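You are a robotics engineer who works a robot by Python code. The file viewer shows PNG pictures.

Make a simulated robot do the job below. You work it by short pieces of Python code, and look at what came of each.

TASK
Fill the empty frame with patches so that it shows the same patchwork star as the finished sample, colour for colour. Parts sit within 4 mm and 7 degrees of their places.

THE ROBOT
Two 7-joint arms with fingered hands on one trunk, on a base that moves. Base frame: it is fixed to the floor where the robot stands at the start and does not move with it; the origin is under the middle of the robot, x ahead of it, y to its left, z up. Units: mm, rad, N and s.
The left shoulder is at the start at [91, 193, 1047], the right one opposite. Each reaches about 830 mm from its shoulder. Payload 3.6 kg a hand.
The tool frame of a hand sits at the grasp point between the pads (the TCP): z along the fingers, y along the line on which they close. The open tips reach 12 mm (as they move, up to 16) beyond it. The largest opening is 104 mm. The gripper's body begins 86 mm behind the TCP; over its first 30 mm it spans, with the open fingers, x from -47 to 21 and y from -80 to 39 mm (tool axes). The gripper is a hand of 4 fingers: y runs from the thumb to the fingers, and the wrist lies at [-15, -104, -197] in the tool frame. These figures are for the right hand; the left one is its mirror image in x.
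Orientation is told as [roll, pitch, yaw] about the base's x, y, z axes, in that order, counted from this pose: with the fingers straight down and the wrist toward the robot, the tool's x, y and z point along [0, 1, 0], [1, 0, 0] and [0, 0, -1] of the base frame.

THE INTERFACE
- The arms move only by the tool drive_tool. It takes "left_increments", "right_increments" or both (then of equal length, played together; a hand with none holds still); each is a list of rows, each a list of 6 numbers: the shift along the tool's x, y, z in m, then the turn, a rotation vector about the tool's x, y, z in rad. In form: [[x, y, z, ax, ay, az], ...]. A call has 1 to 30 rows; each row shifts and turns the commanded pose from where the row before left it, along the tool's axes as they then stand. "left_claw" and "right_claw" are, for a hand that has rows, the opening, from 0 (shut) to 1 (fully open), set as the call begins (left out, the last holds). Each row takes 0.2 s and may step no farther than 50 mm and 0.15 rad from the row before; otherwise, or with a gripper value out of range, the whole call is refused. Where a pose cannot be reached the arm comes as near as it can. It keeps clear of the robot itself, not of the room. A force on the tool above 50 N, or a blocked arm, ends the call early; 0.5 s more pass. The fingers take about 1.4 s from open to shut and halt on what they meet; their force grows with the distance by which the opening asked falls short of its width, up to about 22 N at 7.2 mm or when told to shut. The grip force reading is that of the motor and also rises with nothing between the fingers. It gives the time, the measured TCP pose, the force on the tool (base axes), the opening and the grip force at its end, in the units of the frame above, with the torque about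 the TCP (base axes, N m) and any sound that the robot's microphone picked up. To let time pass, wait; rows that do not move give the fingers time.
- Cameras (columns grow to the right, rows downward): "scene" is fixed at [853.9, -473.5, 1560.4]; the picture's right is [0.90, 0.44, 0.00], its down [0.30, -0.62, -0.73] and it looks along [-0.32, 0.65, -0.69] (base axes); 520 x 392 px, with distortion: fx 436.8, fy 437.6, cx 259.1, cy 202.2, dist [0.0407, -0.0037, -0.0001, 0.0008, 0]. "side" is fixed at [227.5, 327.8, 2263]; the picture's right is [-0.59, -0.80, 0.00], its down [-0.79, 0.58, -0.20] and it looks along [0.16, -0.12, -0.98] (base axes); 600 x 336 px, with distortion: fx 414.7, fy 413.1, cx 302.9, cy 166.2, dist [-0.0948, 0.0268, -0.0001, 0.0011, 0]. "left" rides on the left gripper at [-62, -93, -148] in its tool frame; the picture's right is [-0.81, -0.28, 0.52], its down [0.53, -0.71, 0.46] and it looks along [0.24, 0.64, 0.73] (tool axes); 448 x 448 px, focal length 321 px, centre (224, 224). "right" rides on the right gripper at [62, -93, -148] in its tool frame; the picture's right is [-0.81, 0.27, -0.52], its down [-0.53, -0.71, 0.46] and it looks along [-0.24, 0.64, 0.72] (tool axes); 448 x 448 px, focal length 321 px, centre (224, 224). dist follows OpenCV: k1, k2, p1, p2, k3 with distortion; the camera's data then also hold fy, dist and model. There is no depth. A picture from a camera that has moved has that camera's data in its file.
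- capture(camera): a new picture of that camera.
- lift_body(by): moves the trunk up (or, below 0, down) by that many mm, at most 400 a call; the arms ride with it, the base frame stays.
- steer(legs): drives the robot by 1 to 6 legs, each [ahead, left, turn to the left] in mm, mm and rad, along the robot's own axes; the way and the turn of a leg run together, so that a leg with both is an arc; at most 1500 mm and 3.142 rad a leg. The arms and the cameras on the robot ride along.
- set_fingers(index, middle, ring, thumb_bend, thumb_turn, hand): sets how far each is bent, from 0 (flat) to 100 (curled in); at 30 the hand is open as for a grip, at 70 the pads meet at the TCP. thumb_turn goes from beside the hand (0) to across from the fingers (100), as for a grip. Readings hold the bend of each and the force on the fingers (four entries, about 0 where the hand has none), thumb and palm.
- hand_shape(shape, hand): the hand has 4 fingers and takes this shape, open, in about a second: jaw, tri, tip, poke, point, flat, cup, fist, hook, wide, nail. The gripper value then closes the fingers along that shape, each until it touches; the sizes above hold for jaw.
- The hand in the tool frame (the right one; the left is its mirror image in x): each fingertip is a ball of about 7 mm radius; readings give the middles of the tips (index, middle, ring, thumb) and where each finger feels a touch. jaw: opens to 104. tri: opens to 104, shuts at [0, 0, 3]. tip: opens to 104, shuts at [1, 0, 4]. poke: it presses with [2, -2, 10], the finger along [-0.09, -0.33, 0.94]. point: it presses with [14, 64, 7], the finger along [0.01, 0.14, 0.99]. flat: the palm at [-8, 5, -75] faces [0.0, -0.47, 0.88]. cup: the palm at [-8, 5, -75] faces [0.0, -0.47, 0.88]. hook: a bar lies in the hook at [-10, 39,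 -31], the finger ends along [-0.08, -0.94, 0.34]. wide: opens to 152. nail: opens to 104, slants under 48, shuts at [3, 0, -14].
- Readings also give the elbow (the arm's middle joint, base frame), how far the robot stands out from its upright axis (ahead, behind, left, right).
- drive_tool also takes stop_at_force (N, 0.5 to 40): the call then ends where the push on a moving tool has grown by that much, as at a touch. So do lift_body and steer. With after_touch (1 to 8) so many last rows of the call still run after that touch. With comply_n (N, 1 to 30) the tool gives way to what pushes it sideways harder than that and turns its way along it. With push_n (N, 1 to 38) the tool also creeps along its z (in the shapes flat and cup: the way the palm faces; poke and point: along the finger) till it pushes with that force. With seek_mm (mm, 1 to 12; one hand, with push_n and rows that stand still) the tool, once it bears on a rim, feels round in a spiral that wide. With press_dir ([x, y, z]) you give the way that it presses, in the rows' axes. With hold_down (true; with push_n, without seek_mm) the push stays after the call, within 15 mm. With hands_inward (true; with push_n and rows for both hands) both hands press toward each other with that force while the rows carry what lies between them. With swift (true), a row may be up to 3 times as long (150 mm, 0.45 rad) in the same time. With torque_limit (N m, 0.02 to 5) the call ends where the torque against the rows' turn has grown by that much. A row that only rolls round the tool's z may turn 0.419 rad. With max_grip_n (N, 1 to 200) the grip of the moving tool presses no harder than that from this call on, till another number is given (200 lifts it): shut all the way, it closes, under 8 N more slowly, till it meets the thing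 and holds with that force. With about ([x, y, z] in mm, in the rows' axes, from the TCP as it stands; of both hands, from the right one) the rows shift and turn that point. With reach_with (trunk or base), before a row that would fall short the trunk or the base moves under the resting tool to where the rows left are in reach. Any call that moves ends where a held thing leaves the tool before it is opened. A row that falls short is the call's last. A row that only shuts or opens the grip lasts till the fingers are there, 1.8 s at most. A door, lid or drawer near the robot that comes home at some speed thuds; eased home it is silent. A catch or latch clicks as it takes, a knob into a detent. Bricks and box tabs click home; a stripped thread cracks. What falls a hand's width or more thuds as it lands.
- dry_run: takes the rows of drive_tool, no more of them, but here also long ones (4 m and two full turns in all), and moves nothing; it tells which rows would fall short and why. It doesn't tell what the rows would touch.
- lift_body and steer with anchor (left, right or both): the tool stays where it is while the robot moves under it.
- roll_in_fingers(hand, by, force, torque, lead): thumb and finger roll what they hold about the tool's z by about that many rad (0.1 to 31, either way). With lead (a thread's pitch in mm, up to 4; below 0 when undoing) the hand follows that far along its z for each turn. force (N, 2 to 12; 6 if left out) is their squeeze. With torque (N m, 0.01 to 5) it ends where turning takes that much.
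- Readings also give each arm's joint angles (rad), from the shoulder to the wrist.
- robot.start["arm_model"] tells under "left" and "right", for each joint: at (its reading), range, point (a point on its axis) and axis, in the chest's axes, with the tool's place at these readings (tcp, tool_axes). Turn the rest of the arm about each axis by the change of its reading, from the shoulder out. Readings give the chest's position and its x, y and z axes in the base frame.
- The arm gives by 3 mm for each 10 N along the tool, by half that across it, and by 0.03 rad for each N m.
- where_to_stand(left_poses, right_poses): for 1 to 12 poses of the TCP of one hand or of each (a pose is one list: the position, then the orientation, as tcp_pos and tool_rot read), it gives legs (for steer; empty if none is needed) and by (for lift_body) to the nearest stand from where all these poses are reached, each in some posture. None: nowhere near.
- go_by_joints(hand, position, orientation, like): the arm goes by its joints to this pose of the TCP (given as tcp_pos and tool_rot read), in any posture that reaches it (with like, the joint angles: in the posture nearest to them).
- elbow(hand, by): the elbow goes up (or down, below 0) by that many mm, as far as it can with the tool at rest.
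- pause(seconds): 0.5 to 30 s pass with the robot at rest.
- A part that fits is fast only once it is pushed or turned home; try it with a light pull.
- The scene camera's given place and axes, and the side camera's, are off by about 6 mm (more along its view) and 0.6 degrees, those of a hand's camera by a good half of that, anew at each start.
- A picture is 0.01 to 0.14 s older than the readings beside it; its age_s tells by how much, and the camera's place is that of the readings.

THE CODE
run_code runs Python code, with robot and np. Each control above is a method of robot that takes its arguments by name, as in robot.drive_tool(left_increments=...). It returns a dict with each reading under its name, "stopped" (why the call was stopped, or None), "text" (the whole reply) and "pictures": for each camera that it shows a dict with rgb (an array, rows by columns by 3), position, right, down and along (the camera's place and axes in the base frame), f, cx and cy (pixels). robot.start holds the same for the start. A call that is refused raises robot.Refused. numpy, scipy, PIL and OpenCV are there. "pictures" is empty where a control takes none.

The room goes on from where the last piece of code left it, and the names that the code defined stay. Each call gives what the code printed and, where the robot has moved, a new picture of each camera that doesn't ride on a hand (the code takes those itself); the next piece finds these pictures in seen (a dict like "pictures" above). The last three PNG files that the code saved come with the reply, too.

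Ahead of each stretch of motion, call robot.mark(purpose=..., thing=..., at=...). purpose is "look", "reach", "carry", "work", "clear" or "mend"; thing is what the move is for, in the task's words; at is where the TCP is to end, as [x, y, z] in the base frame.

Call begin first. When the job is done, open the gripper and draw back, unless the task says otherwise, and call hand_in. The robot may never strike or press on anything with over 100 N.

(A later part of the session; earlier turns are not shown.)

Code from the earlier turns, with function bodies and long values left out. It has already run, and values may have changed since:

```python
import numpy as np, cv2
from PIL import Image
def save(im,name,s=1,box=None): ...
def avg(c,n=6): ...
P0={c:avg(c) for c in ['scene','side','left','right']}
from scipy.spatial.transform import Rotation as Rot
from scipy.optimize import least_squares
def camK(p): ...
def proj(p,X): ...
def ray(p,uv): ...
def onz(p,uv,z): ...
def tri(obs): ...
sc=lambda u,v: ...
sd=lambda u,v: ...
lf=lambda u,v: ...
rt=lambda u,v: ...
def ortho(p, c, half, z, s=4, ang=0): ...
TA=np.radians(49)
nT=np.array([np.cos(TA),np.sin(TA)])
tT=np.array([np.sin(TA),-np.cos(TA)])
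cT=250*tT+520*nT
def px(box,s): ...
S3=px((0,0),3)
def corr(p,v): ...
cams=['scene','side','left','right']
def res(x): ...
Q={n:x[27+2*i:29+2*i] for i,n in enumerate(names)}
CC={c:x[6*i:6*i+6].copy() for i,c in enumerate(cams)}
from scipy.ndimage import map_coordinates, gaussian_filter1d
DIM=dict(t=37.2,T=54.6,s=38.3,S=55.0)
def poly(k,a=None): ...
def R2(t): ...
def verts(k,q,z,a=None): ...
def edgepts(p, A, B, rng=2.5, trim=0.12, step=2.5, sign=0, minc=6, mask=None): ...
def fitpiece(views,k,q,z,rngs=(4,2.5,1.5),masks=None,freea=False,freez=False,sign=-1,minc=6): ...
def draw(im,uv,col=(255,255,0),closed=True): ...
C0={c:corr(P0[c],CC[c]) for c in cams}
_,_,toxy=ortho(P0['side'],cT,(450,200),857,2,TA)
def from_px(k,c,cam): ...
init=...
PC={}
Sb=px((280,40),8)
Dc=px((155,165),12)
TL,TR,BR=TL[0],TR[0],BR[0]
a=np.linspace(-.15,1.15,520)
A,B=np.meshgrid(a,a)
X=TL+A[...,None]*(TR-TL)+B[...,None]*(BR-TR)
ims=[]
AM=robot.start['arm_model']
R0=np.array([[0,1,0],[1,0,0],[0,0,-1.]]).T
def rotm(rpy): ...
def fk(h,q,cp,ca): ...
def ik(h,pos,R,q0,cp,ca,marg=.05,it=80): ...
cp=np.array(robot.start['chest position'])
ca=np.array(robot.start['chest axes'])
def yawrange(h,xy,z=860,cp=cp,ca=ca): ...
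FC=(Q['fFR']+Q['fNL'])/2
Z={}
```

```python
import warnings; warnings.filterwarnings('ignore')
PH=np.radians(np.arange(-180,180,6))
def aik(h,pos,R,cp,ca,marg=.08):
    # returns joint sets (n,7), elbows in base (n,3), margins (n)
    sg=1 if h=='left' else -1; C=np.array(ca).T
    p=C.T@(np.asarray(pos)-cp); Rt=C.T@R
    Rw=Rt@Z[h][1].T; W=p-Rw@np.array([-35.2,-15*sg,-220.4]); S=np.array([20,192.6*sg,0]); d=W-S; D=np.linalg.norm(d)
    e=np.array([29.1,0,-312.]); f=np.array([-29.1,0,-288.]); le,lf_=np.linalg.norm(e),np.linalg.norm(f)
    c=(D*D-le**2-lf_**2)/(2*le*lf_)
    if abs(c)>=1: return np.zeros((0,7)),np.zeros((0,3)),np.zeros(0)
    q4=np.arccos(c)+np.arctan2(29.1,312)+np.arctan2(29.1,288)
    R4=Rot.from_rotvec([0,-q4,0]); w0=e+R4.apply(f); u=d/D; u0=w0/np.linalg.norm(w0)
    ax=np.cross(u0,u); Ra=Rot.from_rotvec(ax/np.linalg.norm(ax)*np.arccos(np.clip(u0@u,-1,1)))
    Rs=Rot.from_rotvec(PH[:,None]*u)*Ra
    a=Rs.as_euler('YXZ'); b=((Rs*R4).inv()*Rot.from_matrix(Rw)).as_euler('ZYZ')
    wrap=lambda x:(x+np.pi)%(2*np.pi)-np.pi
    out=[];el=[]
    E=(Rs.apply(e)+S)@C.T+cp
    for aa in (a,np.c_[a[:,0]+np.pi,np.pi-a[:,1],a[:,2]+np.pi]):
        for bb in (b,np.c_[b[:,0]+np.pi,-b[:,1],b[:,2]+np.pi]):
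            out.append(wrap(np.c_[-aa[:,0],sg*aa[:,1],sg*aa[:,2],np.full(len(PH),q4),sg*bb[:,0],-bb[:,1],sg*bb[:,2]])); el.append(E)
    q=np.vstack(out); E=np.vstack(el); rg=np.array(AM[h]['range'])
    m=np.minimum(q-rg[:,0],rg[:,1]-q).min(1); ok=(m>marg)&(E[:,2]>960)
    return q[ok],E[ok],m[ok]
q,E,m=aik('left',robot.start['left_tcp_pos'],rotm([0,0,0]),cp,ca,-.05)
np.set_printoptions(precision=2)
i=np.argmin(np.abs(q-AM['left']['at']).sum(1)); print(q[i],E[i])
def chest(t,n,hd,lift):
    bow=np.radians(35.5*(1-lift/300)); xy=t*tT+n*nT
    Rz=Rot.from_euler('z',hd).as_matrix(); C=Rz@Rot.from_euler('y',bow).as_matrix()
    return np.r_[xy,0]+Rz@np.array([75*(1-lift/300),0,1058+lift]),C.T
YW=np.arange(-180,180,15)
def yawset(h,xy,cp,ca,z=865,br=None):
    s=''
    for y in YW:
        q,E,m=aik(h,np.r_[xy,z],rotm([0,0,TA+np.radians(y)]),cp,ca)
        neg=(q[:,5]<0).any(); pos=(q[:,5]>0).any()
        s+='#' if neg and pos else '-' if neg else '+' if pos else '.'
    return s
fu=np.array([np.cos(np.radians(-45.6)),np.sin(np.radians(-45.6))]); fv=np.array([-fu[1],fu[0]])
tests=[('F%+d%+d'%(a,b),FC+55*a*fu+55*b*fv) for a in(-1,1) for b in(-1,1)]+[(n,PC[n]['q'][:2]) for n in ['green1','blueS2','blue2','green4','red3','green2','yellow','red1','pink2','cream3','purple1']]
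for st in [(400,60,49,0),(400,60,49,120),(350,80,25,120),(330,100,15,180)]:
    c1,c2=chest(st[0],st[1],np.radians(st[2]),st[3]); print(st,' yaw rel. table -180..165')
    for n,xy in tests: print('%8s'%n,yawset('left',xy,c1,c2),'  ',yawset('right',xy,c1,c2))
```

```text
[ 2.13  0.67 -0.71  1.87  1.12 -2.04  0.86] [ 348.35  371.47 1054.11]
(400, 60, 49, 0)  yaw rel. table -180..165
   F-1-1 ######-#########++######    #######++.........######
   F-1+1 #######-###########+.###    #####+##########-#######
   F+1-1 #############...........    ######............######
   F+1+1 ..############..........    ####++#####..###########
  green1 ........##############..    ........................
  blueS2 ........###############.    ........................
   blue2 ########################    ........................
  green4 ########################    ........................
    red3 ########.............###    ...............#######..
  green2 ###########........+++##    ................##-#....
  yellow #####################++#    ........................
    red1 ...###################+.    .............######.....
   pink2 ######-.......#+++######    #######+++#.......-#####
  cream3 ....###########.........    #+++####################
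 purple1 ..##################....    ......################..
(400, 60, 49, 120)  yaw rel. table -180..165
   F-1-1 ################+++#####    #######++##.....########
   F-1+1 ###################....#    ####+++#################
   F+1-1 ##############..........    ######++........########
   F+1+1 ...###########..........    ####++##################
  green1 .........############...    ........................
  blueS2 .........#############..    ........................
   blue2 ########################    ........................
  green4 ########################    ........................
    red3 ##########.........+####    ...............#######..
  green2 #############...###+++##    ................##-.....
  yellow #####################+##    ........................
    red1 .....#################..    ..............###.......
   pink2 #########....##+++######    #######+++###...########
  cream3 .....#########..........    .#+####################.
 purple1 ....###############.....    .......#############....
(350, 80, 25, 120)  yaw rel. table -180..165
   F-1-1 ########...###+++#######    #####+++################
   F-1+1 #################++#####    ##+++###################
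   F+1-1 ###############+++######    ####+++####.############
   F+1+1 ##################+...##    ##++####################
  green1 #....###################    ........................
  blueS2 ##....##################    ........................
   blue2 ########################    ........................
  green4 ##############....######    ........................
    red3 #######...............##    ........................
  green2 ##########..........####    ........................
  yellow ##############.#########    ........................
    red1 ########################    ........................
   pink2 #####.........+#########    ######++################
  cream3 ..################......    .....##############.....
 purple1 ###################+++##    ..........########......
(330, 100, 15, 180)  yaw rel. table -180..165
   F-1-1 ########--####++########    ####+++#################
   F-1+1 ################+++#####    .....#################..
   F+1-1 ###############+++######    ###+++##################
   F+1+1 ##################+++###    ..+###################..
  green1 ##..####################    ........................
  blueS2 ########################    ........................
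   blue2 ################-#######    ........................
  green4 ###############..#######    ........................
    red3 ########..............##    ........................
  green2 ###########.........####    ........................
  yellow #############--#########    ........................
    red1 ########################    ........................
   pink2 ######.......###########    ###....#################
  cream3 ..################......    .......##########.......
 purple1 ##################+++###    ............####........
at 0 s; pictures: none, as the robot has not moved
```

```python
def best(h,xy,y,cp,ca,z=865,qref=None):
    q,E,m=aik(h,np.r_[xy,z],rotm([0,0,y]),cp,ca,0.02)
    k=(q[:,5]<0)&(q[:,1]>0.0)&(q[:,0]>-.5)
    if not k.any(): return None
    q,E,m=q[k],E[k],m[k]
    rg=np.array(AM[h]['range']); mid=rg.mean(1); hw=(rg[:,1]-rg[:,0])/2
    cost=(((q-mid)/hw)**8).sum(1)+.02*(q[:,1]-.7)**2+.02*(q[:,2]+.6)**2
    i=np.argmin(cost); return q[i],E[i],m[i]
for st in [(330,100,15,150),(340,60,25,150)]:
    c1,c2=chest(st[0],st[1],np.radians(st[2]),st[3]); print(st)
    for y in range(-180,180,20):
        b=best('left',FC,TA+np.radians(y),c1,c2)
        print(y,None if b is None else (b[0],np.round(b[1]),round(b[2],2)))
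print(robot.where_to_stand(left_poses=[[*(FC+55*fu+55*fv),865,0,0,TA+np.radians(y)] for y in (-135,-45,45,135)]+[[*PC[n]['q'][:2],860,0,0,PC[n]['q'][2]] for n in ['green1','cream3','red3','green2','green4','blue2','cream4','pink2']]))
```

```text
(330, 100, 15, 150)
-180 (array([ 1.58,  0.47, -1.56,  1.47,  1.96, -1.42, -1.63]), array([ 558.,  243., 1114.]), np.float64(0.59))
-160 (array([ 1.42,  0.57, -1.36,  1.61,  1.8 , -1.32, -1.29]), array([ 524.,  265., 1083.]), np.float64(0.69))
-140 (array([ 1.29,  0.66, -1.24,  1.77,  1.62, -1.18, -0.92]), array([ 492.,  282., 1064.]), np.float64(0.75))
-120 (array([ 1.14,  0.71, -1.1 ,  1.92,  1.34, -1.12, -0.5 ]), array([ 462.,  288., 1041.]), np.float64(0.59))
-100 (array([ 1.07,  0.74, -1.09,  2.06,  1.03, -1.08, -0.02]), array([ 444.,  292., 1033.]), np.float64(0.45))
-80 (array([ 1.13,  0.76, -1.22,  2.17,  0.71, -1.12,  0.53]), array([ 448.,  297., 1043.]), np.float64(0.34))
-60 (array([ 1.21,  0.72, -1.37,  2.23,  0.48, -1.31,  1.03]), array([ 468.,  289., 1049.]), np.float64(0.28))
-40 (array([ 1.41,  0.62, -1.61,  2.23,  0.43, -1.54,  1.53]), array([ 512.,  273., 1078.]), np.float64(0.28))
-20 (array([ 1.67,  0.45, -1.88,  2.17,  0.62, -1.67,  2.07]), array([ 567.,  239., 1133.]), np.float64(0.34))
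0 (array([ 1.81,  0.28, -1.99,  2.06,  0.89, -1.73,  2.48]), array([ 599.,  198., 1168.]), np.float64(0.28))
20 (array([ 1.86,  0.17, -2.02,  1.92,  1.14, -1.76,  2.77]), array([ 613.,  167., 1183.]), np.float64(0.23))
40 (array([ 1.77,  0.15, -1.91,  1.77,  1.27, -1.89,  2.96]), array([ 614.,  158., 1158.]), np.float64(0.04))
60 None
80 (array([ 1.9 ,  0.05, -2.05,  1.48,  1.79, -1.72, -2.91]), array([ 625.,  130., 1193.]), np.float64(0.09))
100 (array([ 1.84,  0.09, -1.99,  1.37,  1.91, -1.73, -2.7 ]), array([ 621.,  141., 1179.]), np.float64(0.27))
120 (array([ 1.81,  0.14, -1.94,  1.31,  2.01, -1.69, -2.48]), array([ 615.,  157., 1169.]), np.float64(0.31))
140 (array([ 1.72,  0.24, -1.79,  1.31,  2.01, -1.66, -2.2 ]), array([ 601.,  184., 1146.]), np.float64(0.35))
160 (array([ 1.62,  0.35, -1.63,  1.37,  1.98, -1.58, -1.91]), array([ 581.,  213., 1123.]), np.float64(0.42))
(340, 60, 25, 150)
-180 (array([ 1.61,  0.21, -1.58,  1.14,  1.99, -1.55, -1.84]), array([ 522.,  181., 1118.]), np.float64(0.45))
-160 (array([ 1.5 ,  0.33, -1.42,  1.3 ,  1.86, -1.42, -1.49]), array([ 492.,  209., 1093.]), np.float64(0.59))
-140 (array([ 1.42,  0.45, -1.33,  1.49,  1.73, -1.25, -1.13]), array([ 461.,  232., 1077.]), np.float64(0.76))
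-120 (array([ 1.31,  0.53, -1.23,  1.67,  1.49, -1.13, -0.72]), array([ 430.,  244., 1056.]), np.float64(0.85))
-100 (array([ 1.17,  0.55, -1.11,  1.83,  1.17, -1.11, -0.27]), array([ 405.,  242., 1030.]), np.float64(0.69))
-80 (array([ 1.21,  0.6 , -1.23,  1.96,  0.87, -1.08,  0.28]), array([ 401.,  252., 1039.]), np.float64(0.56))
-60 (array([ 1.26,  0.58, -1.35,  2.04,  0.6 , -1.21,  0.81]), array([ 412.,  250., 1047.]), np.float64(0.48))
-40 (array([ 1.43,  0.51, -1.56,  2.06,  0.5 , -1.39,  1.33]), array([ 446.,  244., 1076.]), np.float64(0.46))
-20 (array([ 1.57,  0.38, -1.73,  2.01,  0.56, -1.58,  1.78]), array([ 487.,  222., 1107.]), np.float64(0.42))
0 (array([ 1.79,  0.21, -1.94,  1.91,  0.83, -1.64,  2.25]), array([ 530.,  185., 1162.]), np.float64(0.37))
20 (array([ 1.82,  0.09, -1.97,  1.77,  1.05, -1.72,  2.53]), array([ 548.,  153., 1173.]), np.float64(0.29))
40 (array([ 1.79,  0.02, -1.93,  1.6 ,  1.22, -1.82,  2.75]), array([ 556.,  132., 1165.]), np.float64(0.19))
60 None
80 None
100 None
120 None
140 None
160 (array([ 1.68,  0.08, -1.73,  1.01,  2.03, -1.68, -2.16]), array([ 545.,  148., 1136.]), np.float64(0.33))
{'stopped': None, 'text': 'legs: None\nby: None', 'legs': None, 'by': None, 'pictures': {}}
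at 0 s; pictures: scene, side
```

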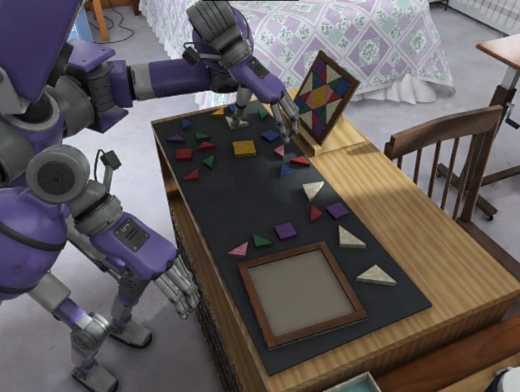

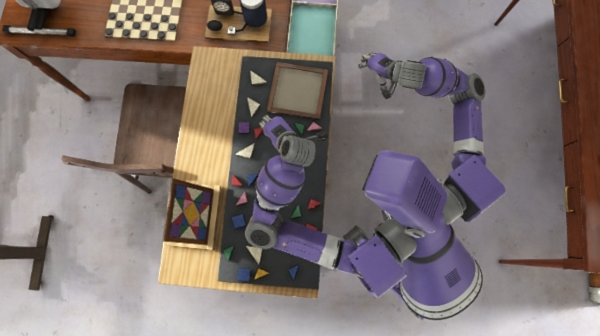

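```python
from scipy.optimize import linear_sum_assignment
FA=np.radians(44.4)  # direction of the frame's v axis
def slot_tri(ap,b,c,k):
    V=np.array([ap,b,c],float)*40; m=V.mean(0); d=V[0]-m
    return dict(k=k,uv=m,a=np.arctan2(-d[0],d[1]),V=V)
SL={}
for nm,col,V in [('rT','red',[(-1,1),(-1,2),(0,1)]),('gT','green',[(1,1),(1,2),(0,1)]),('rR','red',[(1,1),(2,1),(1,0)]),('gR','green',[(1,-1),(2,-1),(1,0)]),
  ('rB','red',[(1,-1),(1,-2),(0,-1)]),('gB','green',[(-1,-1),(-1,-2),(0,-1)]),('rL','red',[(-1,-1),(-2,-1),(-1,0)]),('gL','green',[(-1,1),(-2,1),(-1,0)]),
  ('bTL','blue',[(-1,1),(0,1),(-1,0)]),('bBR','blue',[(1,-1),(0,-1),(1,0)]),('pTR','pink',[(1,1),(0,1),(1,0)]),('pBL','pink',[(-1,-1),(0,-1),(-1,0)])]:
    SL[nm]=dict(slot_tri(*V,'t'),col=col)
for nm,V in [('cT',[(0,1),(-1,2),(1,2)]),('cR',[(1,0),(2,1),(2,-1)]),('cB',[(0,-1),(-1,-2),(1,-2)]),('cL',[(-1,0),(-2,1),(-2,-1)])]:
    SL[nm]=dict(slot_tri(*V,'T'),col='cream')
for nm,col,uv in [('sTL','purple',(-60,60)),('sBR','purple',(60,-60)),('sTR','blueS',(60,60)),('sBL','blueS',(-60,-60))]:
    SL[nm]=dict(k='s',uv=np.array(uv,float),a=0.,col=col)
SL['Y']=dict(k='S',uv=np.zeros(2),a=np.pi/4,col='yellow')
for n in PC: PC[n]['col']=n.rstrip('0123456789')
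def slotq(s): return np.r_[FC+SL[s]['uv'][0]*fu+SL[s]['uv'][1]*fv,FA+SL[s]['a']]
rgL=np.array(AM['left']['range'])
def marg(xy,y,c1,c2,z=870):
    q,E,m=aik('left',np.r_[xy,z],rotm([0,0,y]),c1,c2,0.0)
    k=(q[:,5]<-.2)&(q[:,1]>0.05)&(q[:,0]>-.3)&(q[:,3]>.5)
    if not k.any(): return -.1
    W=np.r_[xy,z]+rotm([0,0,y])@np.array([15,-104,-197]); hd=np.array(c2)[1]; fw=np.array([hd[1],-hd[0],0])
    if (W-c1)@fw<170 and abs((W-c1)@hd)<300: return -.05
    return m[k].max()
def evalst(st,pols=(0,1),verbose=False):
    c1,c2=chest(st[0],st[1],np.radians(st[2]),st[3]); mp={};ms={}
    for n,d in PC.items():
        if d['col'] in('yellowT','redS','purpleT'):continue
        mp[n]=[marg(d['q'][:2],d['q'][2]+j*np.pi,c1,c2) for j in (0,1)] if d['k'] in 'tT' else [marg(d['q'][:2],d['q'][2]+j*np.pi/2,c1,c2) for j in range(4)]
    for s,d in SL.items():
        q=slotq(s); ms[s]=[marg(q[:2],q[2]+j*np.pi,c1,c2) for j in (0,1)] if d['k'] in 'tT' else [marg(q[:2],q[2]+j*np.pi/2,c1,c2) for j in range(4)]
    pn=list(mp);sn=list(ms);M=np.full((21,21),-5.)
    for i,n in enumerate(pn):
        for j,s in enumerate(sn):
            if PC[n]['col']==SL[s]['col']: M[i,j]=max(min(mp[n][p],ms[s][p]) for p in pols) if SL[s]['k'] in 'tT' else min(max(mp[n]),max(ms[s]))
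    Cst=np.exp(-M/.12); a,b=linear_sum_assignment(Cst)
    if verbose:
        for i,j in zip(a,b): print(pn[i],np.round(mp[pn[i]],2),sn[j],np.round(ms[sn[j]],2),round(M[i,j],2))
    return Cst[a,b].sum(),M[a,b].min()
import time;t0=time.time();out=[]
for t in (300,360,420):
  for n in (0,50,100):
    for hd in (15,30,45):
      for lf_ in (80,160,240):
        out.append((evalst((t,n,hd,lf_)),(t,n,hd,lf_)))
out.sort();print(time.time()-t0)
for o in out[:15]:print(np.round(o[0],2),o[1])
evalst(out[0][1],verbose=True)
```

```text
18.554965496063232
[0.41 0.3 ] (420, 100, 15, 240)
[0.55 0.27] (360, 0, 15, 160)
[0.55 0.19] (420, 50, 15, 240)
[0.59 0.21] (420, 0, 15, 160)
[0.6  0.26] (360, 100, 15, 240)
[0.85 0.18] (420, 50, 15, 160)
[0.88 0.16] (360, 50, 15, 160)
[0.94 0.16] (420, 0, 15, 80)
[1.   0.07] (420, 100, 30, 240)
[1.14 0.14] (420, 100, 15, 160)
[1.17 0.12] (360, 0, 15, 80)
[1.3  0.09] (360, 100, 15, 160)
[1.42 0.06] (300, 50, 15, 160)
[1.47 0.03] (420, 50, 30, 160)
[1.57 0.11] (420, 100, 30, 160)
green1 [ 0.86 -0.1 ] gT [0.97 0.23] 0.86
blueS1 [ 0.72  0.56 -0.1   0.56] sBL [-0.05  0.41  0.68  0.25] 0.68
blueS2 [ 0.83 -0.1  -0.1   0.83] sTR [ 0.5  -0.1   0.61  0.78] 0.78
pink1 [0.59 0.77] pBL [0.52 0.22] 0.52
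red1 [0.64 0.56] rR [0.18 1.  ] 0.56
blue1 [0.58 0.25] bBR [0.74 0.03] 0.58
cream1 [-0.1  0.7] cT [0.64 0.5 ] 0.5
purple1 [0.09 0.51 0.95 0.56] sBR [0.34 0.27 0.76 0.44] 0.76
red2 [0.42 0.36] rB [0.27 0.55] 0.36
cream2 [0.62 0.54] cL [0.41 0.23] 0.41
cream3 [0.36 0.93] cB [0.31 0.78] 0.78
cream4 [-0.1   0.67] cR [0.07 0.61] 0.61
blue2 [0.38 0.57] bTL [0.14 0.84] 0.57
green2 [0.38 0.24] gL [0.3  0.49] 0.3
red3 [0.35 0.19] rT [0.41 0.41] 0.35
green3 [0.55 0.19] gR [0.51 0.38] 0.51
pink2 [-0.05  0.44] pTR [0.43 0.45] 0.44
purple2 [0.16 0.7  0.48 0.18] sTL [0.38 0.02 0.67 0.61] 0.67
yellow [0.37 0.59 0.21 0.52] Y [0.08 0.52 0.78 0.32] 0.59
green4 [0.35 0.48] gB [0.09 0.56] 0.48
red4 [0.35 0.23] rL [0.6  0.06] 0.35
at 0 s; pictures: none, as the robot has not moved
```

```python
out=[]
for t in (340,380,420,460):
  for n in (0,40,80,120):
    for hd in (-10,0,10):
      for lf_ in (120,180,240):
        out.append((evalst((t,n,hd,lf_)),(t,n,hd,lf_)))
out.sort()
for o in out[:25]:print(np.round(o[0],2),o[1])
evalst(out[0][1],verbose=True)
```

```text
[0.36 0.32] (340, 0, -10, 240)
[0.38 0.3 ] (420, 40, 0, 240)
[0.39 0.25] (380, 0, 0, 240)
[0.4  0.29] (380, 80, 10, 240)
[0.41 0.28] (340, 40, 0, 240)
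[0.41 0.26] (380, 40, 10, 240)
[0.43 0.31] (340, 40, -10, 240)
[0.43 0.25] (380, 40, -10, 240)
[0.43 0.26] (420, 80, 10, 240)
[0.44 0.26] (380, 40, 0, 240)
[0.46 0.27] (380, 80, 0, 240)
[0.49 0.27] (380, 0, 10, 180)
[0.51 0.25] (340, 80, 0, 240)
[0.51 0.24] (420, 0, 0, 180)
[0.52 0.27] (460, 80, 10, 240)
[0.52 0.26] (420, 0, 10, 180)
[0.53 0.28] (380, 120, 0, 240)
[0.56 0.25] (380, 120, 10, 240)
[0.56 0.21] (420, 40, 10, 240)
[0.57 0.21] (420, 120, 10, 240)
[0.58 0.23] (420, 80, 0, 240)
[0.58 0.25] (340, 80, 10, 240)
[0.59 0.22] (380, 0, 0, 180)
[0.59 0.23] (380, 40, 10, 180)
[0.62 0.27] (380, 120, -10, 240)
green1 [ 0.79 -0.1 ] gT [0.89 0.35] 0.79
blueS1 [ 0.72  0.73 -0.1   0.53] sTR [ 0.64  0.13 -0.1   1.  ] 0.73
blueS2 [ 0.73 -0.1  -0.1   0.61] sBL [0.26 0.24 0.83 0.4 ] 0.73
pink1 [0.46 0.76] pTR [0.58 0.27] 0.46
red1 [ 0.61 -0.1 ] rL [0.81 0.14] 0.61
blue1 [0.67 0.51] bTL [0.26 0.94] 0.51
cream1 [0.61 0.84] cL [0.59 0.04] 0.59
purple1 [ 0.49 -0.1   1.    0.76] sTL [0.53 0.01 0.61 0.82] 0.82
red2 [0.6  0.43] rR [0.31 0.92] 0.43
cream2 [-0.1   0.71] cR [-0.1   0.79] 0.71
cream3 [0.51 0.59] cT [0.52 0.68] 0.59
cream4 [-0.1   0.67] cB [0.38 0.81] 0.67
blue2 [0.46 0.32] bBR [0.95 0.17] 0.46
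green2 [0.53 0.05] gL [0.46 0.33] 0.46
red3 [0.2  0.32] rT [0.23 0.57] 0.32
green3 [0.75 0.22] gR [0.41 0.5 ] 0.41
pink2 [0.23 0.46] pBL [0.48 0.35] 0.35
purple2 [-0.1   0.68  0.64  0.32] sBR [0.46 0.1  0.74 0.59] 0.68
yellow [0.56 0.46 0.27 0.51] Y [0.21 0.39 0.97 0.46] 0.56
green4 [0.23 0.54] gB [0.08 0.75] 0.54
red4 [0.46 0.15] rB [0.38 0.52] 0.38
at 0 s; pictures: none, as the robot has not moved
```

```python
robot.mark(purpose='reach',thing='patches and frame',at=[534,175,1067])
r=robot.lift_body(by=220,anchor='both'); print(r['text'])
```

```text
time: 4.0
left_tcp_pos: [535.6, 175.2, 1066.6]
left_tool_rot: [-0.001, 0.002, 0.0]
left_ft_force: [0.5, -0.2, 0.7]
left_ft_torque: [0.0, -0.02, 0.01]
left_finger_gap: 103.6
left_grip_force: 0.0
left_shape: jaw
left_bend: [30.0, 30.0, 30.0, 30.0, 97.0]
left_finger forces: [0.0, 0.0, 0.0, 0.0, 0.0, 0.0]
left_fingertips: [[-6.4, 57.9, 2.8], [10.3, 59.1, 4.5], [27.9, 60.7, -0.1], [-0.3, -59.4, 1.3]]
left_joint angles: [1.417, 0.82, -1.03, 1.906, 0.831, -1.475, 0.923]
left_elbow: [252.8, 402.5, 1189.0]
right_tcp_pos: [540.1, -188.4, 1005.7]
right_tool_rot: [0.001, 0.001, -0.001]
right_ft_force: [0.4, 1.0, -0.3]
right_ft_torque: [-0.02, 0.0, 0.03]
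right_finger_gap: 103.6
right_grip_force: 0.0
right_shape: jaw
right_bend: [30.0, 30.0, 30.0, 30.0, 97.0]
right_finger forces: [0.0, 0.0, 0.0, 0.0, 0.0, 0.1]
right_fingertips: [[6.0, 58.5, 2.9], [-11.0, 59.6, 4.0], [-27.7, 58.8, -0.5], [0.5, -59.8, 2.6]]
right_joint angles: [1.325, 0.859, -1.098, 1.868, -2.389, 1.319, -2.208]
right_elbow: [237.7, -413.8, 1169.9]
trunk travel left (down, up): [-495.0, 41.0]
robot x, y, heading: [2.3, -1.2, -0.003]
stands out: [614.0, 260.0, 479.0, 487.0]
chest position: [16.7, 0.4, 1276.4]
chest axes: [[0.9599, 0.0, -0.2802], [0.0, 1.0, 0.0], [0.2802, 0.0, 0.9599]]
at 4 s; pictures: scene, side
```

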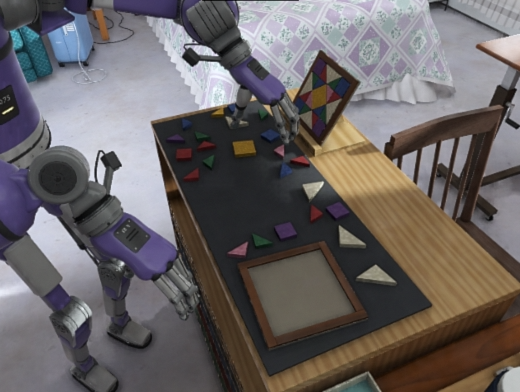

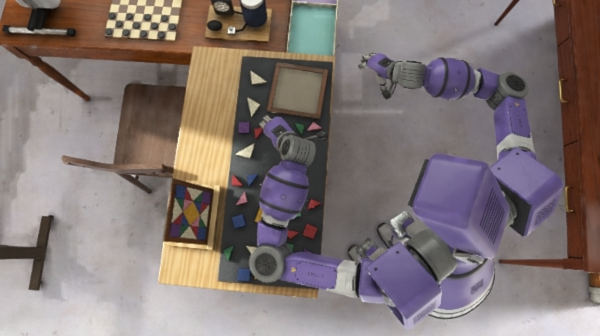

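```python
def chest(t,n,hd,lift):
    bow=np.arcsin(.2802); xy=t*tT+n*nT
    Rz=Rot.from_euler('z',hd).as_matrix(); C=Rz@Rot.from_euler('y',bow).as_matrix()
    return np.r_[xy,0]+Rz@np.array([14.4,0,1276.4]),C.T
out=[]
for t in (320,350,380,410,440):
  for n in (0,25,50,75,100):
    for hd in (-8,0,8,16):
        out.append((evalst((t,n,hd,0)),(t,n,hd,0)))
out.sort()
for o in out[:15]:print(np.round(o[0],2),o[1])
evalst(out[0][1],verbose=True)
P1={c:avg(c,4) for c in ['scene','side']}
for c in P1:
    p=corr(P1[c],CC[c])
    for n in ['green4','red4','redS','purpleT']:
        print(c,n,PC[n]['q'],fitpiece([p],PC[n]['k'],PC[n]['q'],856,rngs=(1.5,1)))
```

```text
[0.31 0.35] (380, 0, 8, 0)
[0.37 0.28] (410, 25, 16, 0)
[0.39 0.29] (350, 0, 0, 0)
[0.44 0.27] (380, 0, 0, 0)
[0.44 0.29] (350, 25, 8, 0)
[0.45 0.28] (410, 75, 16, 0)
[0.45 0.26] (410, 25, 0, 0)
[0.45 0.28] (380, 50, 8, 0)
[0.45 0.31] (410, 100, 16, 0)
[0.45 0.28] (440, 25, 16, 0)
[0.45 0.27] (380, 0, -8, 0)
[0.46 0.28] (380, 50, 16, 0)
[0.46 0.21] (440, 75, 16, 0)
[0.47 0.26] (380, 25, 8, 0)
[0.47 0.25] (320, 0, -8, 0)
green1 [ 0.79 -0.1 ] gL [0.51 0.24] 0.51
blueS1 [ 0.91  0.74 -0.1   0.67] sBL [0.27 0.14 0.69 0.45] 0.69
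blueS2 [ 0.94 -0.1  -0.1   0.93] sTR [ 0.68  0.26 -0.1   1.11] 0.94
pink1 [0.42 0.96] pTR [0.65 0.13] 0.42
red1 [ 0.76 -0.1 ] rL [0.9 0.2] 0.76
blue1 [0.79 0.51] bBR [0.94 0.23] 0.79
cream1 [0.47 0.97] cR [0.01 0.87] 0.87
purple1 [ 0.35 -0.1   1.06  0.85] sTL [0.59 0.07 0.48 0.91] 0.91
red2 [0.67 0.36] rT [0.1  0.64] 0.36
cream2 [-0.1   0.69] cT [-0.1   0.69] 0.69
cream3 [ 0.5 -0.1] cL [ 0.66 -0.1 ] 0.5
cream4 [-0.1  0.8] cB [0.41 0.72] 0.72
blue2 [0.56 0.55] bTL [0.32 0.86] 0.55
green2 [0.53 0.46] gR [0.3  0.55] 0.46
red3 [0.35 0.18] rR [0.39 0.84] 0.35
green3 [0.83 0.25] gT [0.8  0.43] 0.8
pink2 [0.25 0.37] pBL [0.4  0.39] 0.37
purple2 [0.   0.57 0.74 0.36] sBR [ 0.46 -0.1   0.67  0.65] 0.67
yellow [0.48 0.53 0.45 0.71] Y [0.27 0.3  0.9  0.51] 0.71
green4 [0.31 0.5 ] gB [0.14 0.83] 0.5
red4 [0.46 0.3 ] rB [0.42 0.44] 0.42
scene green4 [262.95 355.18  -1.62] (array([262.92, 355.17,  -1.63,  37.2 , 856.  ]), (11, 0.09))
scene red4 [297.78 323.21   2.33] (array([297.78, 323.31,   2.33,  37.2 , 856.  ]), (11, 0.1))
scene redS [265.14 266.26   2.09] (array([265.07, 266.13,   2.1 ,  38.3 , 856.  ]), (14, 0.12))
scene purpleT [207.52 316.06   1.97] (array([207.6 , 316.07,   1.98,  37.2 , 856.  ]), (11, 0.14))
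side green4 [262.95 355.18  -1.62] (array([267.02, 353.99,  -1.61,  37.2 , 856.  ]), (6, 0.04))
side red4 [297.78 323.21   2.33] (array([301.44, 321.51,   2.33,  37.2 , 856.  ]), (9, 0.1))
side redS [265.14 266.26   2.09] (array([269.58, 265.66,   2.12,  38.3 , 856.  ]), (12, 0.06))
side purpleT [207.52 316.06   1.97] (array([211.06, 314.89,   1.93,  37.2 , 856.  ]), (4, 0.04))
at 4 s; pictures: none, as the robot has not moved
```

```python
robot.mark(purpose='reach',thing='patches and frame',at=[795,-10,1067])
r=robot.steer(legs=[[280,-255,0.12]]); print(r['text'])
V1={c:avg(c,8) for c in ['left','right']}
save(V1['left']['rgb'],'a.png',2);save(V1['right']['rgb'],'b.png',2)
```

```text
time: 6.9
left_tcp_pos: [799.3, 3.4, 1068.3]
left_tool_rot: [-0.002, 0.001, 0.124]
left_ft_force: [-0.2, 0.9, -0.5]
left_ft_torque: [-0.02, 0.03, -0.01]
left_finger_gap: 103.6
left_grip_force: 0.0
left_shape: jaw
left_bend: [30.0, 30.0, 30.0, 30.0, 97.0]
left_finger forces: [0.0, 0.0, 0.0, 0.0, 0.1, 0.0]
left_fingertips: [[-6.4, 57.9, 2.8], [10.3, 59.1, 4.5], [27.9, 60.7, -0.1], [-0.3, -59.4, 1.3]]
left_joint angles: [1.419, 0.82, -1.03, 1.908, 0.831, -1.477, 0.923]
left_elbow: [491.1, 195.8, 1188.9]
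right_tcp_pos: [847.1, -357.2, 1007.7]
right_tool_rot: [-0.001, -0.001, 0.123]
right_ft_force: [0.7, 0.1, -0.2]
right_ft_torque: [-0.01, 0.01, 0.03]
right_finger_gap: 103.6
right_grip_force: 0.0
right_shape: jaw
right_bend: [30.0, 30.0, 30.0, 30.0, 97.0]
right_finger forces: [0.0, 0.1, 0.1, 0.0, 0.0, 0.0]
right_fingertips: [[6.0, 58.5, 2.9], [-11.0, 59.6, 4.0], [-27.7, 58.8, -0.5], [0.5, -59.8, 2.6]]
right_joint angles: [1.326, 0.857, -1.098, 1.868, -2.389, 1.319, -2.21]
right_elbow: [574.6, -614.9, 1169.1]
trunk travel left (down, up): [-495.0, 41.0]
robot x, y, heading: [289.9, -234.9, 0.12]
stands out: [614.0, 260.0, 480.0, 486.0]
chest position: [306.1, -232.5, 1276.9]
chest axes: [[0.953, 0.1169, -0.2793], [-0.1219, 0.9925, -0.0003], [0.2772, 0.0344, 0.9602]]
at 7 s; pictures: scene, side, a.png, b.png
```

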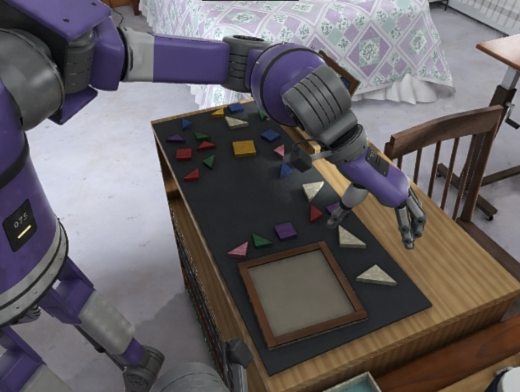

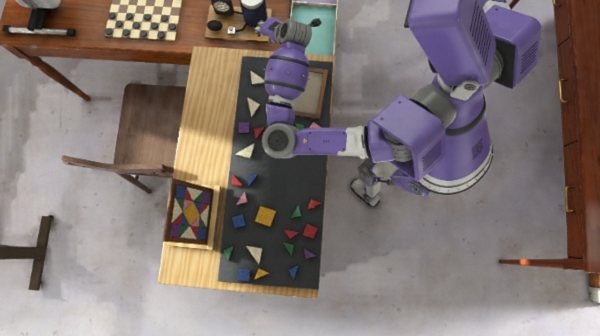

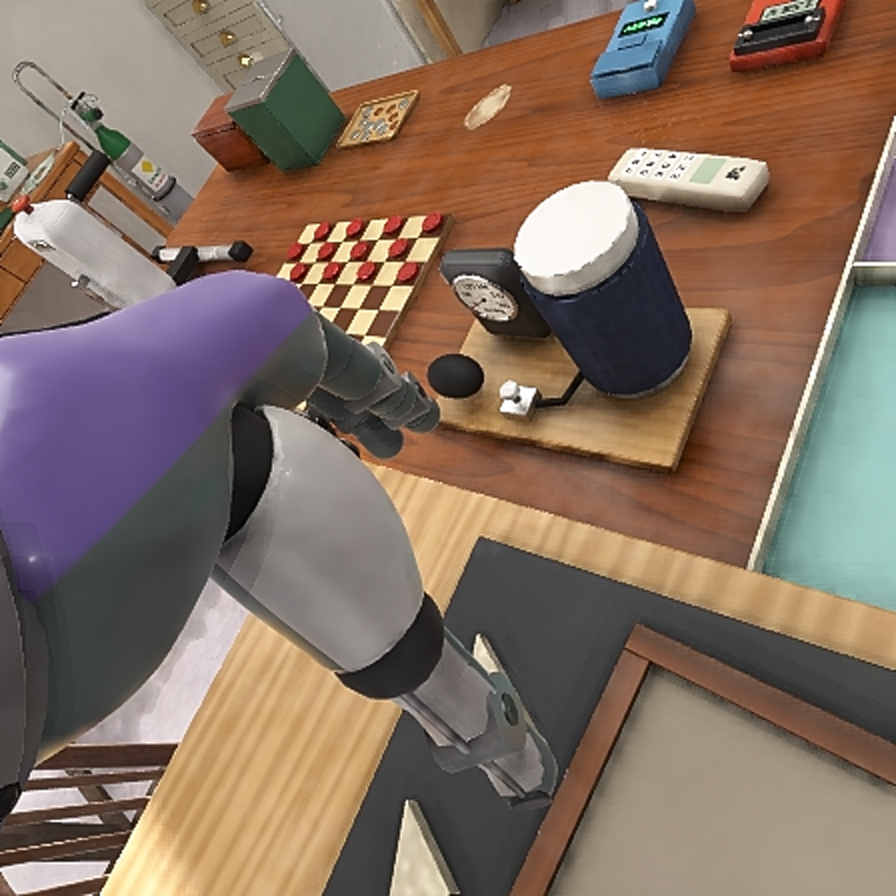

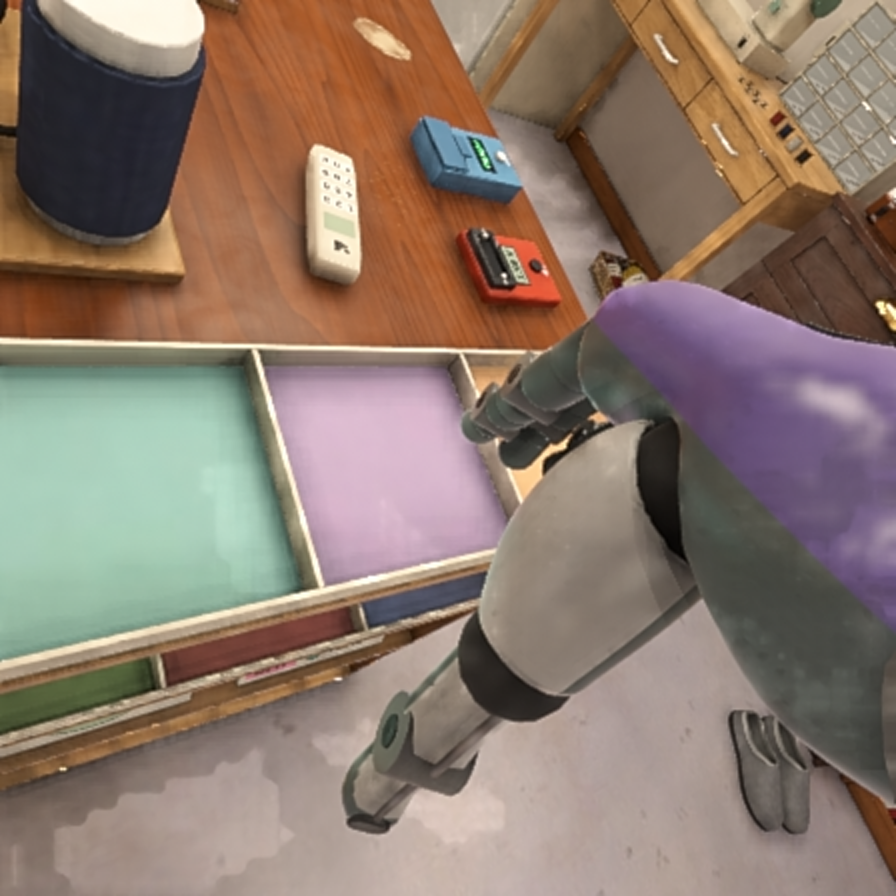

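```python
robot.mark(purpose='reach',thing='purple square patch',at=[618,127,865])
r=robot.hand_shape(shape='tri',hand='left'); ST=r
def show(r,keys=('tcp_pos','tool_rot','ft_force','finger_gap','grip_force','bend','finger forces','fingertips','joint angles')):
    print('t',r.get('time'),'stopped',r['stopped'],{k:r.get('left_'+k) for k in keys})
show(r)
V1['left']=avg('left',8)
S1={c:avg(c,4) for c in ['scene','side']}
im,topx,_=ortho(corr(V1['left'],CC['left']),FC+40*fu+60*fv,130,856,4,FA)
for w in (80.3,96): draw(im,topx(np.array([FC+w*(a*fu+b*fv) for a,b in[(1,1),(-1,1),(-1,-1),(1,-1)]])))
for n,d in PC.items(): draw(im,topx(verts(d['k'],d['q'],856)))
Image.fromarray(im).save('a.png'); save(V1['left']['rgb'],'b.png',2)
```

```text
t 7.8 stopped None {'tcp_pos': [801.6, 2.4, 1067.9], 'tool_rot': [-0.002, 0.001, 0.124], 'ft_force': [-0.1, 0.0, 0.3], 'finger_gap': 102.1, 'grip_force': 0.1, 'bend': [31.0, 30.0, 93.0, 30.0, 97.0], 'finger forces': [0.1, 0.0, 0.1, 0.0, 0.0, 0.1], 'fingertips': [[-8.0, 58.3, 3.5], [9.0, 59.7, 4.4], [24.8, -7.2, -52.4], [-0.3, -59.4, 1.3]], 'joint angles': [1.419, 0.82, -1.03, 1.908, 0.831, -1.477, 0.923]}
at 8 s; pictures: scene, side, a.png, b.png
```

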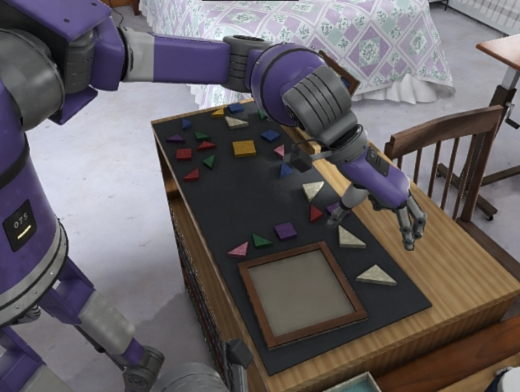

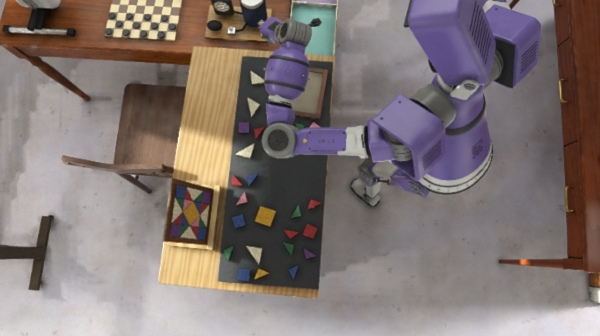

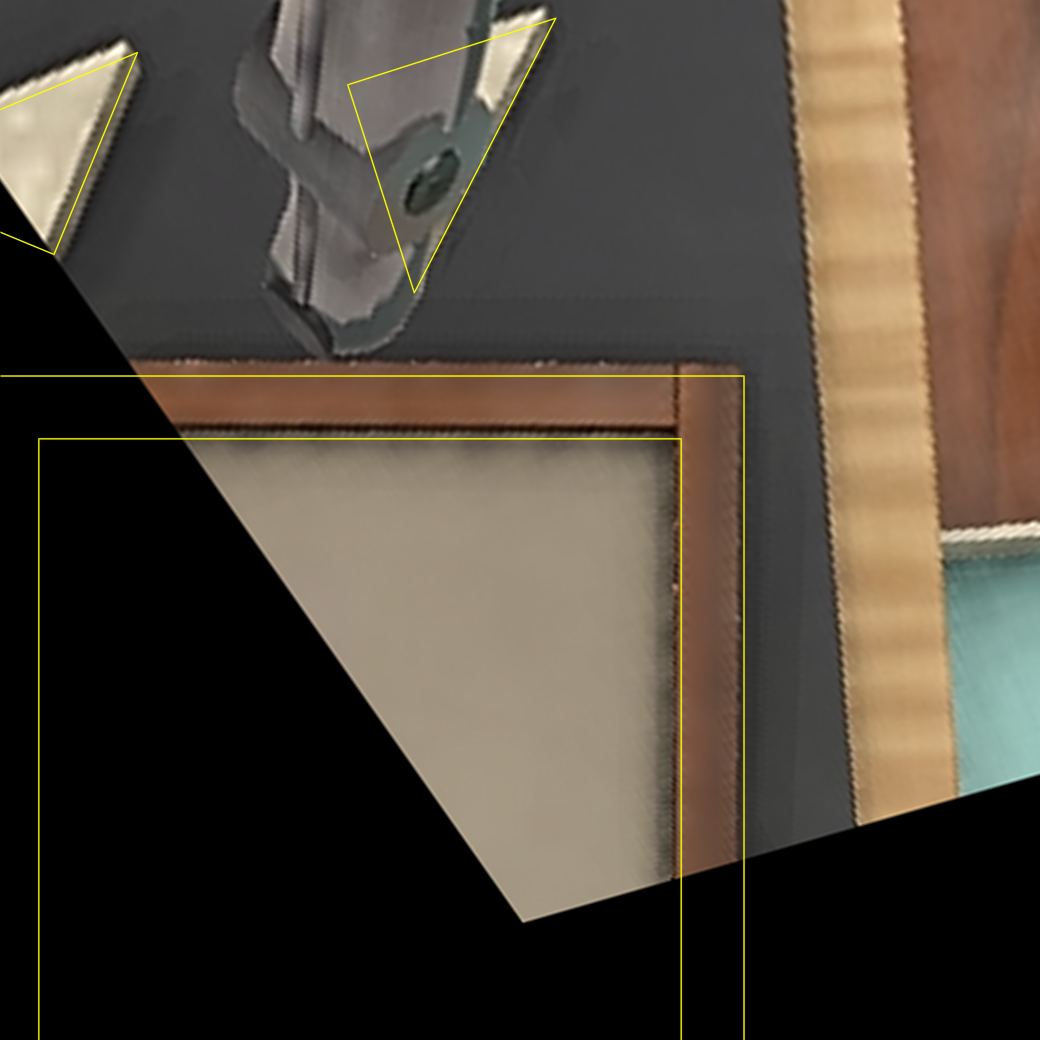

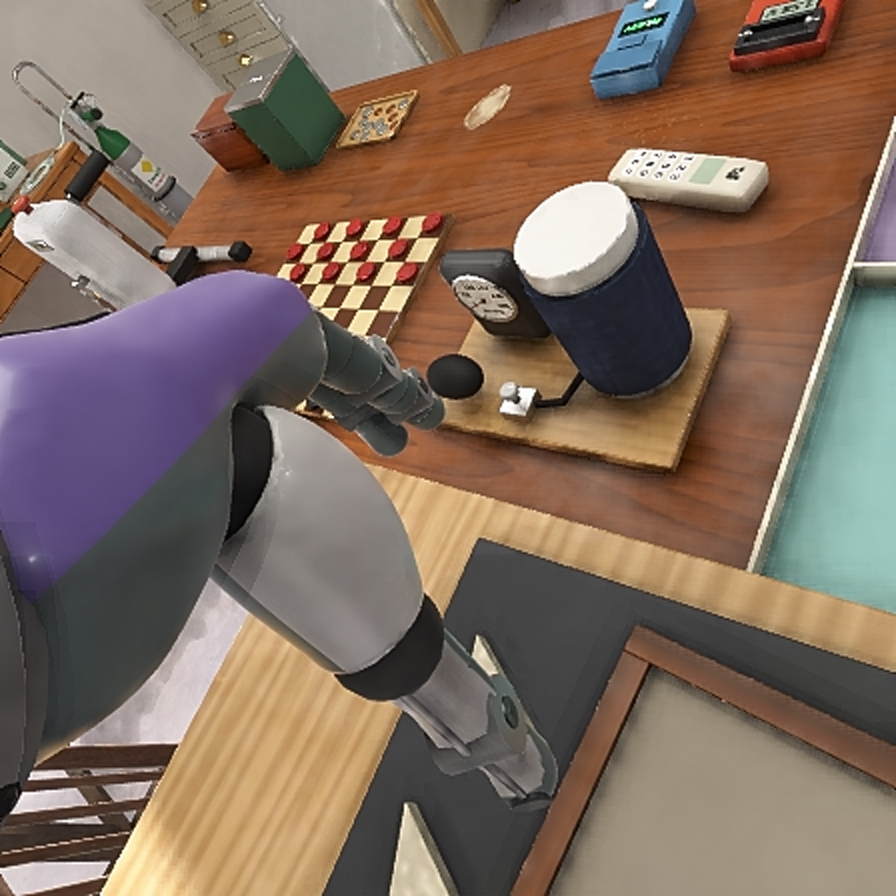

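```python
print(ST['text'])
for i in range(3):
    r=robot.capture(camera='left'); p=r['pictures']['left']
    print(r.get('left_tcp_pos'),r.get('left_tool_rot'),p['position'],r.get('left_joint angles'),r.get('chest position'))
print(r.keys())
np.set_printoptions(precision=4)
R=np.array([p['right'],p['down'],p['along']]); Rt=rotm(ST['left_tool_rot'])
print(R@Rt, Rt.T@(p['position']-ST['left_tcp_pos']))
p=P0['left'];R=np.array([p['right'],p['down'],p['along']]); Rt=rotm(robot.start['left_tool_rot'])
print(R@Rt, Rt.T@(p['position']-robot.start['left_tcp_pos']))
print(fk('left',ST['left_joint angles'],np.array(ST['chest position']),ST['chest axes'])[:2])
np.set_printoptions(precision=2)
```

```text
time: 7.8
left_tcp_pos: [801.6, 2.4, 1067.9]
left_tool_rot: [-0.002, 0.001, 0.124]
left_ft_force: [-0.1, 0.0, 0.3]
left_ft_torque: [-0.02, -0.02, 0.01]
left_finger_gap: 102.1
left_grip_force: 0.1
left_shape: tri
left_bend: [31.0, 30.0, 93.0, 30.0, 97.0]
left_finger forces: [0.1, 0.0, 0.1, 0.0, 0.0, 0.1]
left_fingertips: [[-8.0, 58.3, 3.5], [9.0, 59.7, 4.4], [24.8, -7.2, -52.4], [-0.3, -59.4, 1.3]]
left_joint angles: [1.419, 0.82, -1.03, 1.908, 0.831, -1.477, 0.923]
left_elbow: [491.1, 195.8, 1188.9]
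right_tcp_pos: [848.4, -358.6, 1008.5]
right_tool_rot: [-0.001, -0.001, 0.123]
right_ft_force: [0.5, -0.3, -0.2]
right_ft_torque: [0.0, -0.02, -0.02]
right_finger_gap: 103.6
right_grip_force: 0.0
right_shape: jaw
right_bend: [30.0, 30.0, 30.0, 30.0, 97.0]
right_finger forces: [0.0, 0.1, 0.0, 0.0, 0.1, 0.1]
right_fingertips: [[6.0, 58.5, 2.9], [-11.0, 59.6, 4.0], [-27.7, 58.8, -0.5], [0.5, -59.8, 2.6]]
right_joint angles: [1.326, 0.857, -1.098, 1.868, -2.389, 1.319, -2.208]
right_elbow: [576.9, -613.5, 1169.7]
trunk travel left (down, up): [-495.0, 41.0]
robot x, y, heading: [290.3, -235.1, 0.12]
stands out: [615.0, 260.0, 479.0, 487.0]
chest position: [307.0, -233.9, 1276.2]
chest axes: [[0.9529, 0.117, -0.28], [-0.1219, 0.9925, 0.0], [0.2779, 0.0341, 0.96]]
None None [ 716.   -70.5 1214.2] None None
None None [ 716.   -70.5 1214.2] None None
None None [ 716.   -70.5 1214.2] None None
dict_keys(['stopped', 'text', 'taken', 'pictures'])
[[-0.8085 -0.2746  0.5203]
 [ 0.5345 -0.7125  0.4545]
 [ 0.2459  0.6457  0.723 ]] [ -62.0453  -94.1055 -146.0822]
[[-0.8101 -0.2761  0.5172]
 [ 0.533  -0.7146  0.4532]
 [ 0.2444  0.6428  0.7261]] [ -62.7472  -93.3    -147.1373]
(array([ 800.4767,    2.5374, 1065.8847]), array([[-0.1221,  0.9926, -0.0004],
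       [ 0.9925,  0.1221,  0.0003],
       [ 0.0003, -0.0004, -1.    ]]))
at 8 s; pictures: none, as the robot has not moved
```

```python
CP=np.array([306.5,-233.3,1276.5]); CA=np.array(ST['chest axes'])
S2={c:corr(S1[c],CC[c]) for c in S1}
for n in ['green4','red4','redS','purpleT','yellow']:
    q=PC[n]['q']+[3.5,-1,0]; x,i=fitpiece([S2['side']],PC[n]['k'],q,856,rngs=(1.5,1,1)); print(n,PC[n]['q'],x[:3],i); PC[n]['q']=x[:3]
def pdist(P,V):
    P=np.asarray(P)[:2];V=np.asarray(V)[:,:2]; A=V;B=np.roll(V,-1,0);d=B-A
    t=np.clip(((P-A)*d).sum(1)/(d*d).sum(1),0,1); dist=np.linalg.norm(A+t[:,None]*d-P,axis=1).min()
    cr=d[:,0]*(P-A)[:,1]-d[:,1]*(P-A)[:,0]
    return -dist if (cr>0).all() or (cr<0).all() else dist
def gripgeom(k,pol):
    # y (along the pinch, from the centroid) of the thumb ball and of the finger balls when shut on the patch
    a=DIM[k]
    if k in 'sS': return -a/2-7,a/2+7
    if pol==0: return -a*2**.5/6-7,a*2**.5/3+7*2**.5-8.5
    return -a*2**.5/3-7,a*2**.5/6+7
def clearance(n,yaw,pol,gone=(),extra=5):
    d=PC[n]; yt,yf=gripgeom(d['k'],pol); ey=np.array([np.cos(yaw),np.sin(yaw)]); ex=np.array([-ey[1],ey[0]])
    B=[d['q'][:2]+(yt-extra)*ey,d['q'][:2]+(yf+extra)*ey+8.5*ex,d['q'][:2]+(yf+extra)*ey-8.5*ex]
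    obs={m:verts(e['k'],e['q'],0) for m,e in PC.items() if m!=n and m not in gone}
    obs['frame']=np.array([FC+96*(a*fu+b*fv) for a,b in[(1,1),(-1,1),(-1,-1),(1,-1)]])
    return min((round(min(pdist(b,V) for b in B)-7,1),m) for m,V in obs.items())
SH=CP+CA.T@np.array([20,192.6,0])
def unwrap(xy,y):
    c=np.arctan2(xy[1]-SH[1],xy[0]-SH[0])-np.radians(55); return c+(y-c+np.pi)%(2*np.pi)-np.pi
for n,d in PC.items():
    if d['col'] in('yellowT','redS','purpleT'):continue
    o=[]
    for j in (range(2) if d['k'] in 'tT' else range(4)):
        y=d['q'][2]+j*(np.pi if d['k'] in 'tT' else np.pi/2)
        o.append((j,round(np.degrees(unwrap(d['q'],y))),round(float(marg(d['q'][:2],y,CP,CA)),2),*map(str,clearance(n,y,j))))
    print(n,o)
for s,d in SL.items():
    q=slotq(s);o=[]
    for j in (range(2) if d['k'] in 'tT' else range(4)):
        y=q[2]+j*(np.pi if d['k'] in 'tT' else np.pi/2)
        o.append((j,round(np.degrees(unwrap(q,y))),round(float(marg(q[:2],y,CP,CA)),2)))
    print(s,o)
```

```text
green4 [262.95 355.18  -1.62] [267.   354.08  -1.62] (10, 0.1)
red4 [297.78 323.21   2.33] [301.75 322.1    2.34] (10, 0.17)
redS [265.14 266.26   2.09] [269.43 265.65   2.11] (12, 0.04)
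purpleT [207.52 316.06   1.97] [211.55 314.64   1.96] (10, 0.06)
yellow [397.31 358.1    2.18] [400.5  357.64   2.18] (16, 0.16)
green1 [(0, 34, 0.92, '41.7', 'cream4'), (1, -146, -0.1, '35.0', 'cream4')]
blueS1 [(0, 70, 0.84, '19.9', 'yellow'), (1, 160, 0.71, '20.5', 'pink1'), (2, -110, -0.1, '16.0', 'yellow'), (3, -20, 0.79, '19.4', 'pink1')]
blueS2 [(0, 140, 0.88, '26.4', 'yellowT'), (1, -130, -0.1, '-2.0', 'yellowT'), (2, -40, -0.1, '25.9', 'cream4'), (3, 50, 0.91, '0.6', 'yellowT')]
pink1 [(0, -157, 0.48, '28.5', 'blueS1'), (1, 23, 0.9, '24.7', 'red1')]
red1 [(0, 97, 0.73, '18.9', 'blue1'), (1, -83, -0.1, '14.0', 'blue1')]
blue1 [(0, 17, 0.72, '17.6', 'red1'), (1, -163, 0.55, '25.0', 'red1')]
cream1 [(0, -186, 0.37, '41.2', 'purple1'), (1, -6, 0.9, '34.7', 'red2')]
purple1 [(0, 145, 0.28, '20.7', 'cream2'), (1, -125, -0.1, '-2.1', 'red2'), (2, -35, 1.08, '12.8', 'cream2'), (3, 55, 0.78, '1.4', 'red2')]
red2 [(0, 20, 0.61, '-0.4', 'purple1'), (1, -160, 0.33, '-0.2', 'purple1')]
cream2 [(0, -113, -0.1, '14.2', 'frame'), (1, 67, 0.65, '12.3', 'frame')]
cream3 [(0, 107, 0.5, '37.8', 'cream2'), (1, -73, -0.1, '35.0', 'cream2')]
cream4 [(0, -91, -0.1, '31.5', 'blueS2'), (1, 89, 0.79, '25.0', 'blueS2')]
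blue2 [(0, 35, 0.57, '31.5', 'green4'), (1, 215, 0.54, '38.2', 'purpleT')]
green2 [(0, 202, 0.51, '13.8', 'red3'), (1, 22, 0.35, '16.8', 'redS')]
red3 [(0, -12, 0.22, '32.7', 'green2'), (1, 168, 0.24, '38.4', 'green2')]
green3 [(0, -97, 0.76, '1.1', 'pink2'), (1, 83, 0.21, '6.5', 'pink2')]
pink2 [(0, -27, 0.2, '-0.4', 'frame'), (1, -207, 0.42, '-3.0', 'frame')]
purple2 [(0, 135, -0.1, '17.2', 'frame'), (1, -135, 0.57, '9.1', 'green3'), (2, -45, 0.67, '17.0', 'frame'), (3, 45, 0.32, '14.3', 'green3')]
yellow [(0, 125, 0.46, '38.9', 'blueS1'), (1, -145, 0.53, '30.4', 'red4'), (2, -55, 0.35, '47.2', 'blueS1'), (3, 35, 0.65, '27.9', 'blueS1')]
green4 [(0, -93, 0.34, '8.1', 'red4'), (1, 87, 0.45, '16.7', 'red4')]
red4 [(0, 134, 0.41, '3.4', 'green4'), (1, -46, 0.31, '-1.9', 'green4')]
rT [(0, -181, 0.18), (1, -1, 0.59)]
gT [(0, -91, 0.84), (1, 89, 0.38)]
rR [(0, 89, 0.35), (1, -91, 0.87)]
gR [(0, -181, 0.36), (1, -1, 0.52)]
rB [(0, -1, 0.39), (1, -181, 0.46)]
gB [(0, 89, 0.1), (1, -91, 0.77)]
rL [(0, -91, 0.83), (1, 89, 0.15)]
gL [(0, -1, 0.46), (1, -181, 0.3)]
bTL [(0, 89, 0.28), (1, -91, 0.89)]
bBR [(0, -91, 0.98), (1, 89, 0.19)]
pTR [(0, -1, 0.6), (1, -181, 0.21)]
pBL [(0, -181, 0.45), (1, -1, 0.35)]
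cT [(0, -136, 0.44), (1, 44, 0.64)]
cR [(0, -226, -0.1), (1, -46, 0.82)]
cB [(0, 44, 0.39), (1, -136, 0.72)]
cL [(0, -46, 0.6), (1, 134, -0.1)]
sTL [(0, 44, 0.54), (1, 134, 0.03), (2, -136, 0.53), (3, -46, 0.85)]
sBR [(0, 44, 0.43), (1, -226, 0.04), (2, -136, 0.68), (3, -46, 0.61)]
sTR [(0, 44, 0.64), (1, -226, 0.19), (2, -136, -0.1), (3, -46, 1.05)]
sBL [(0, 44, 0.25), (1, -226, 0.19), (2, -136, 0.72), (3, -46, 0.41)]
Y [(0, 89, 0.23), (1, -181, 0.34), (2, -91, 0.93), (3, -1, 0.47)]
at 8 s; pictures: none, as the robot has not moved
```

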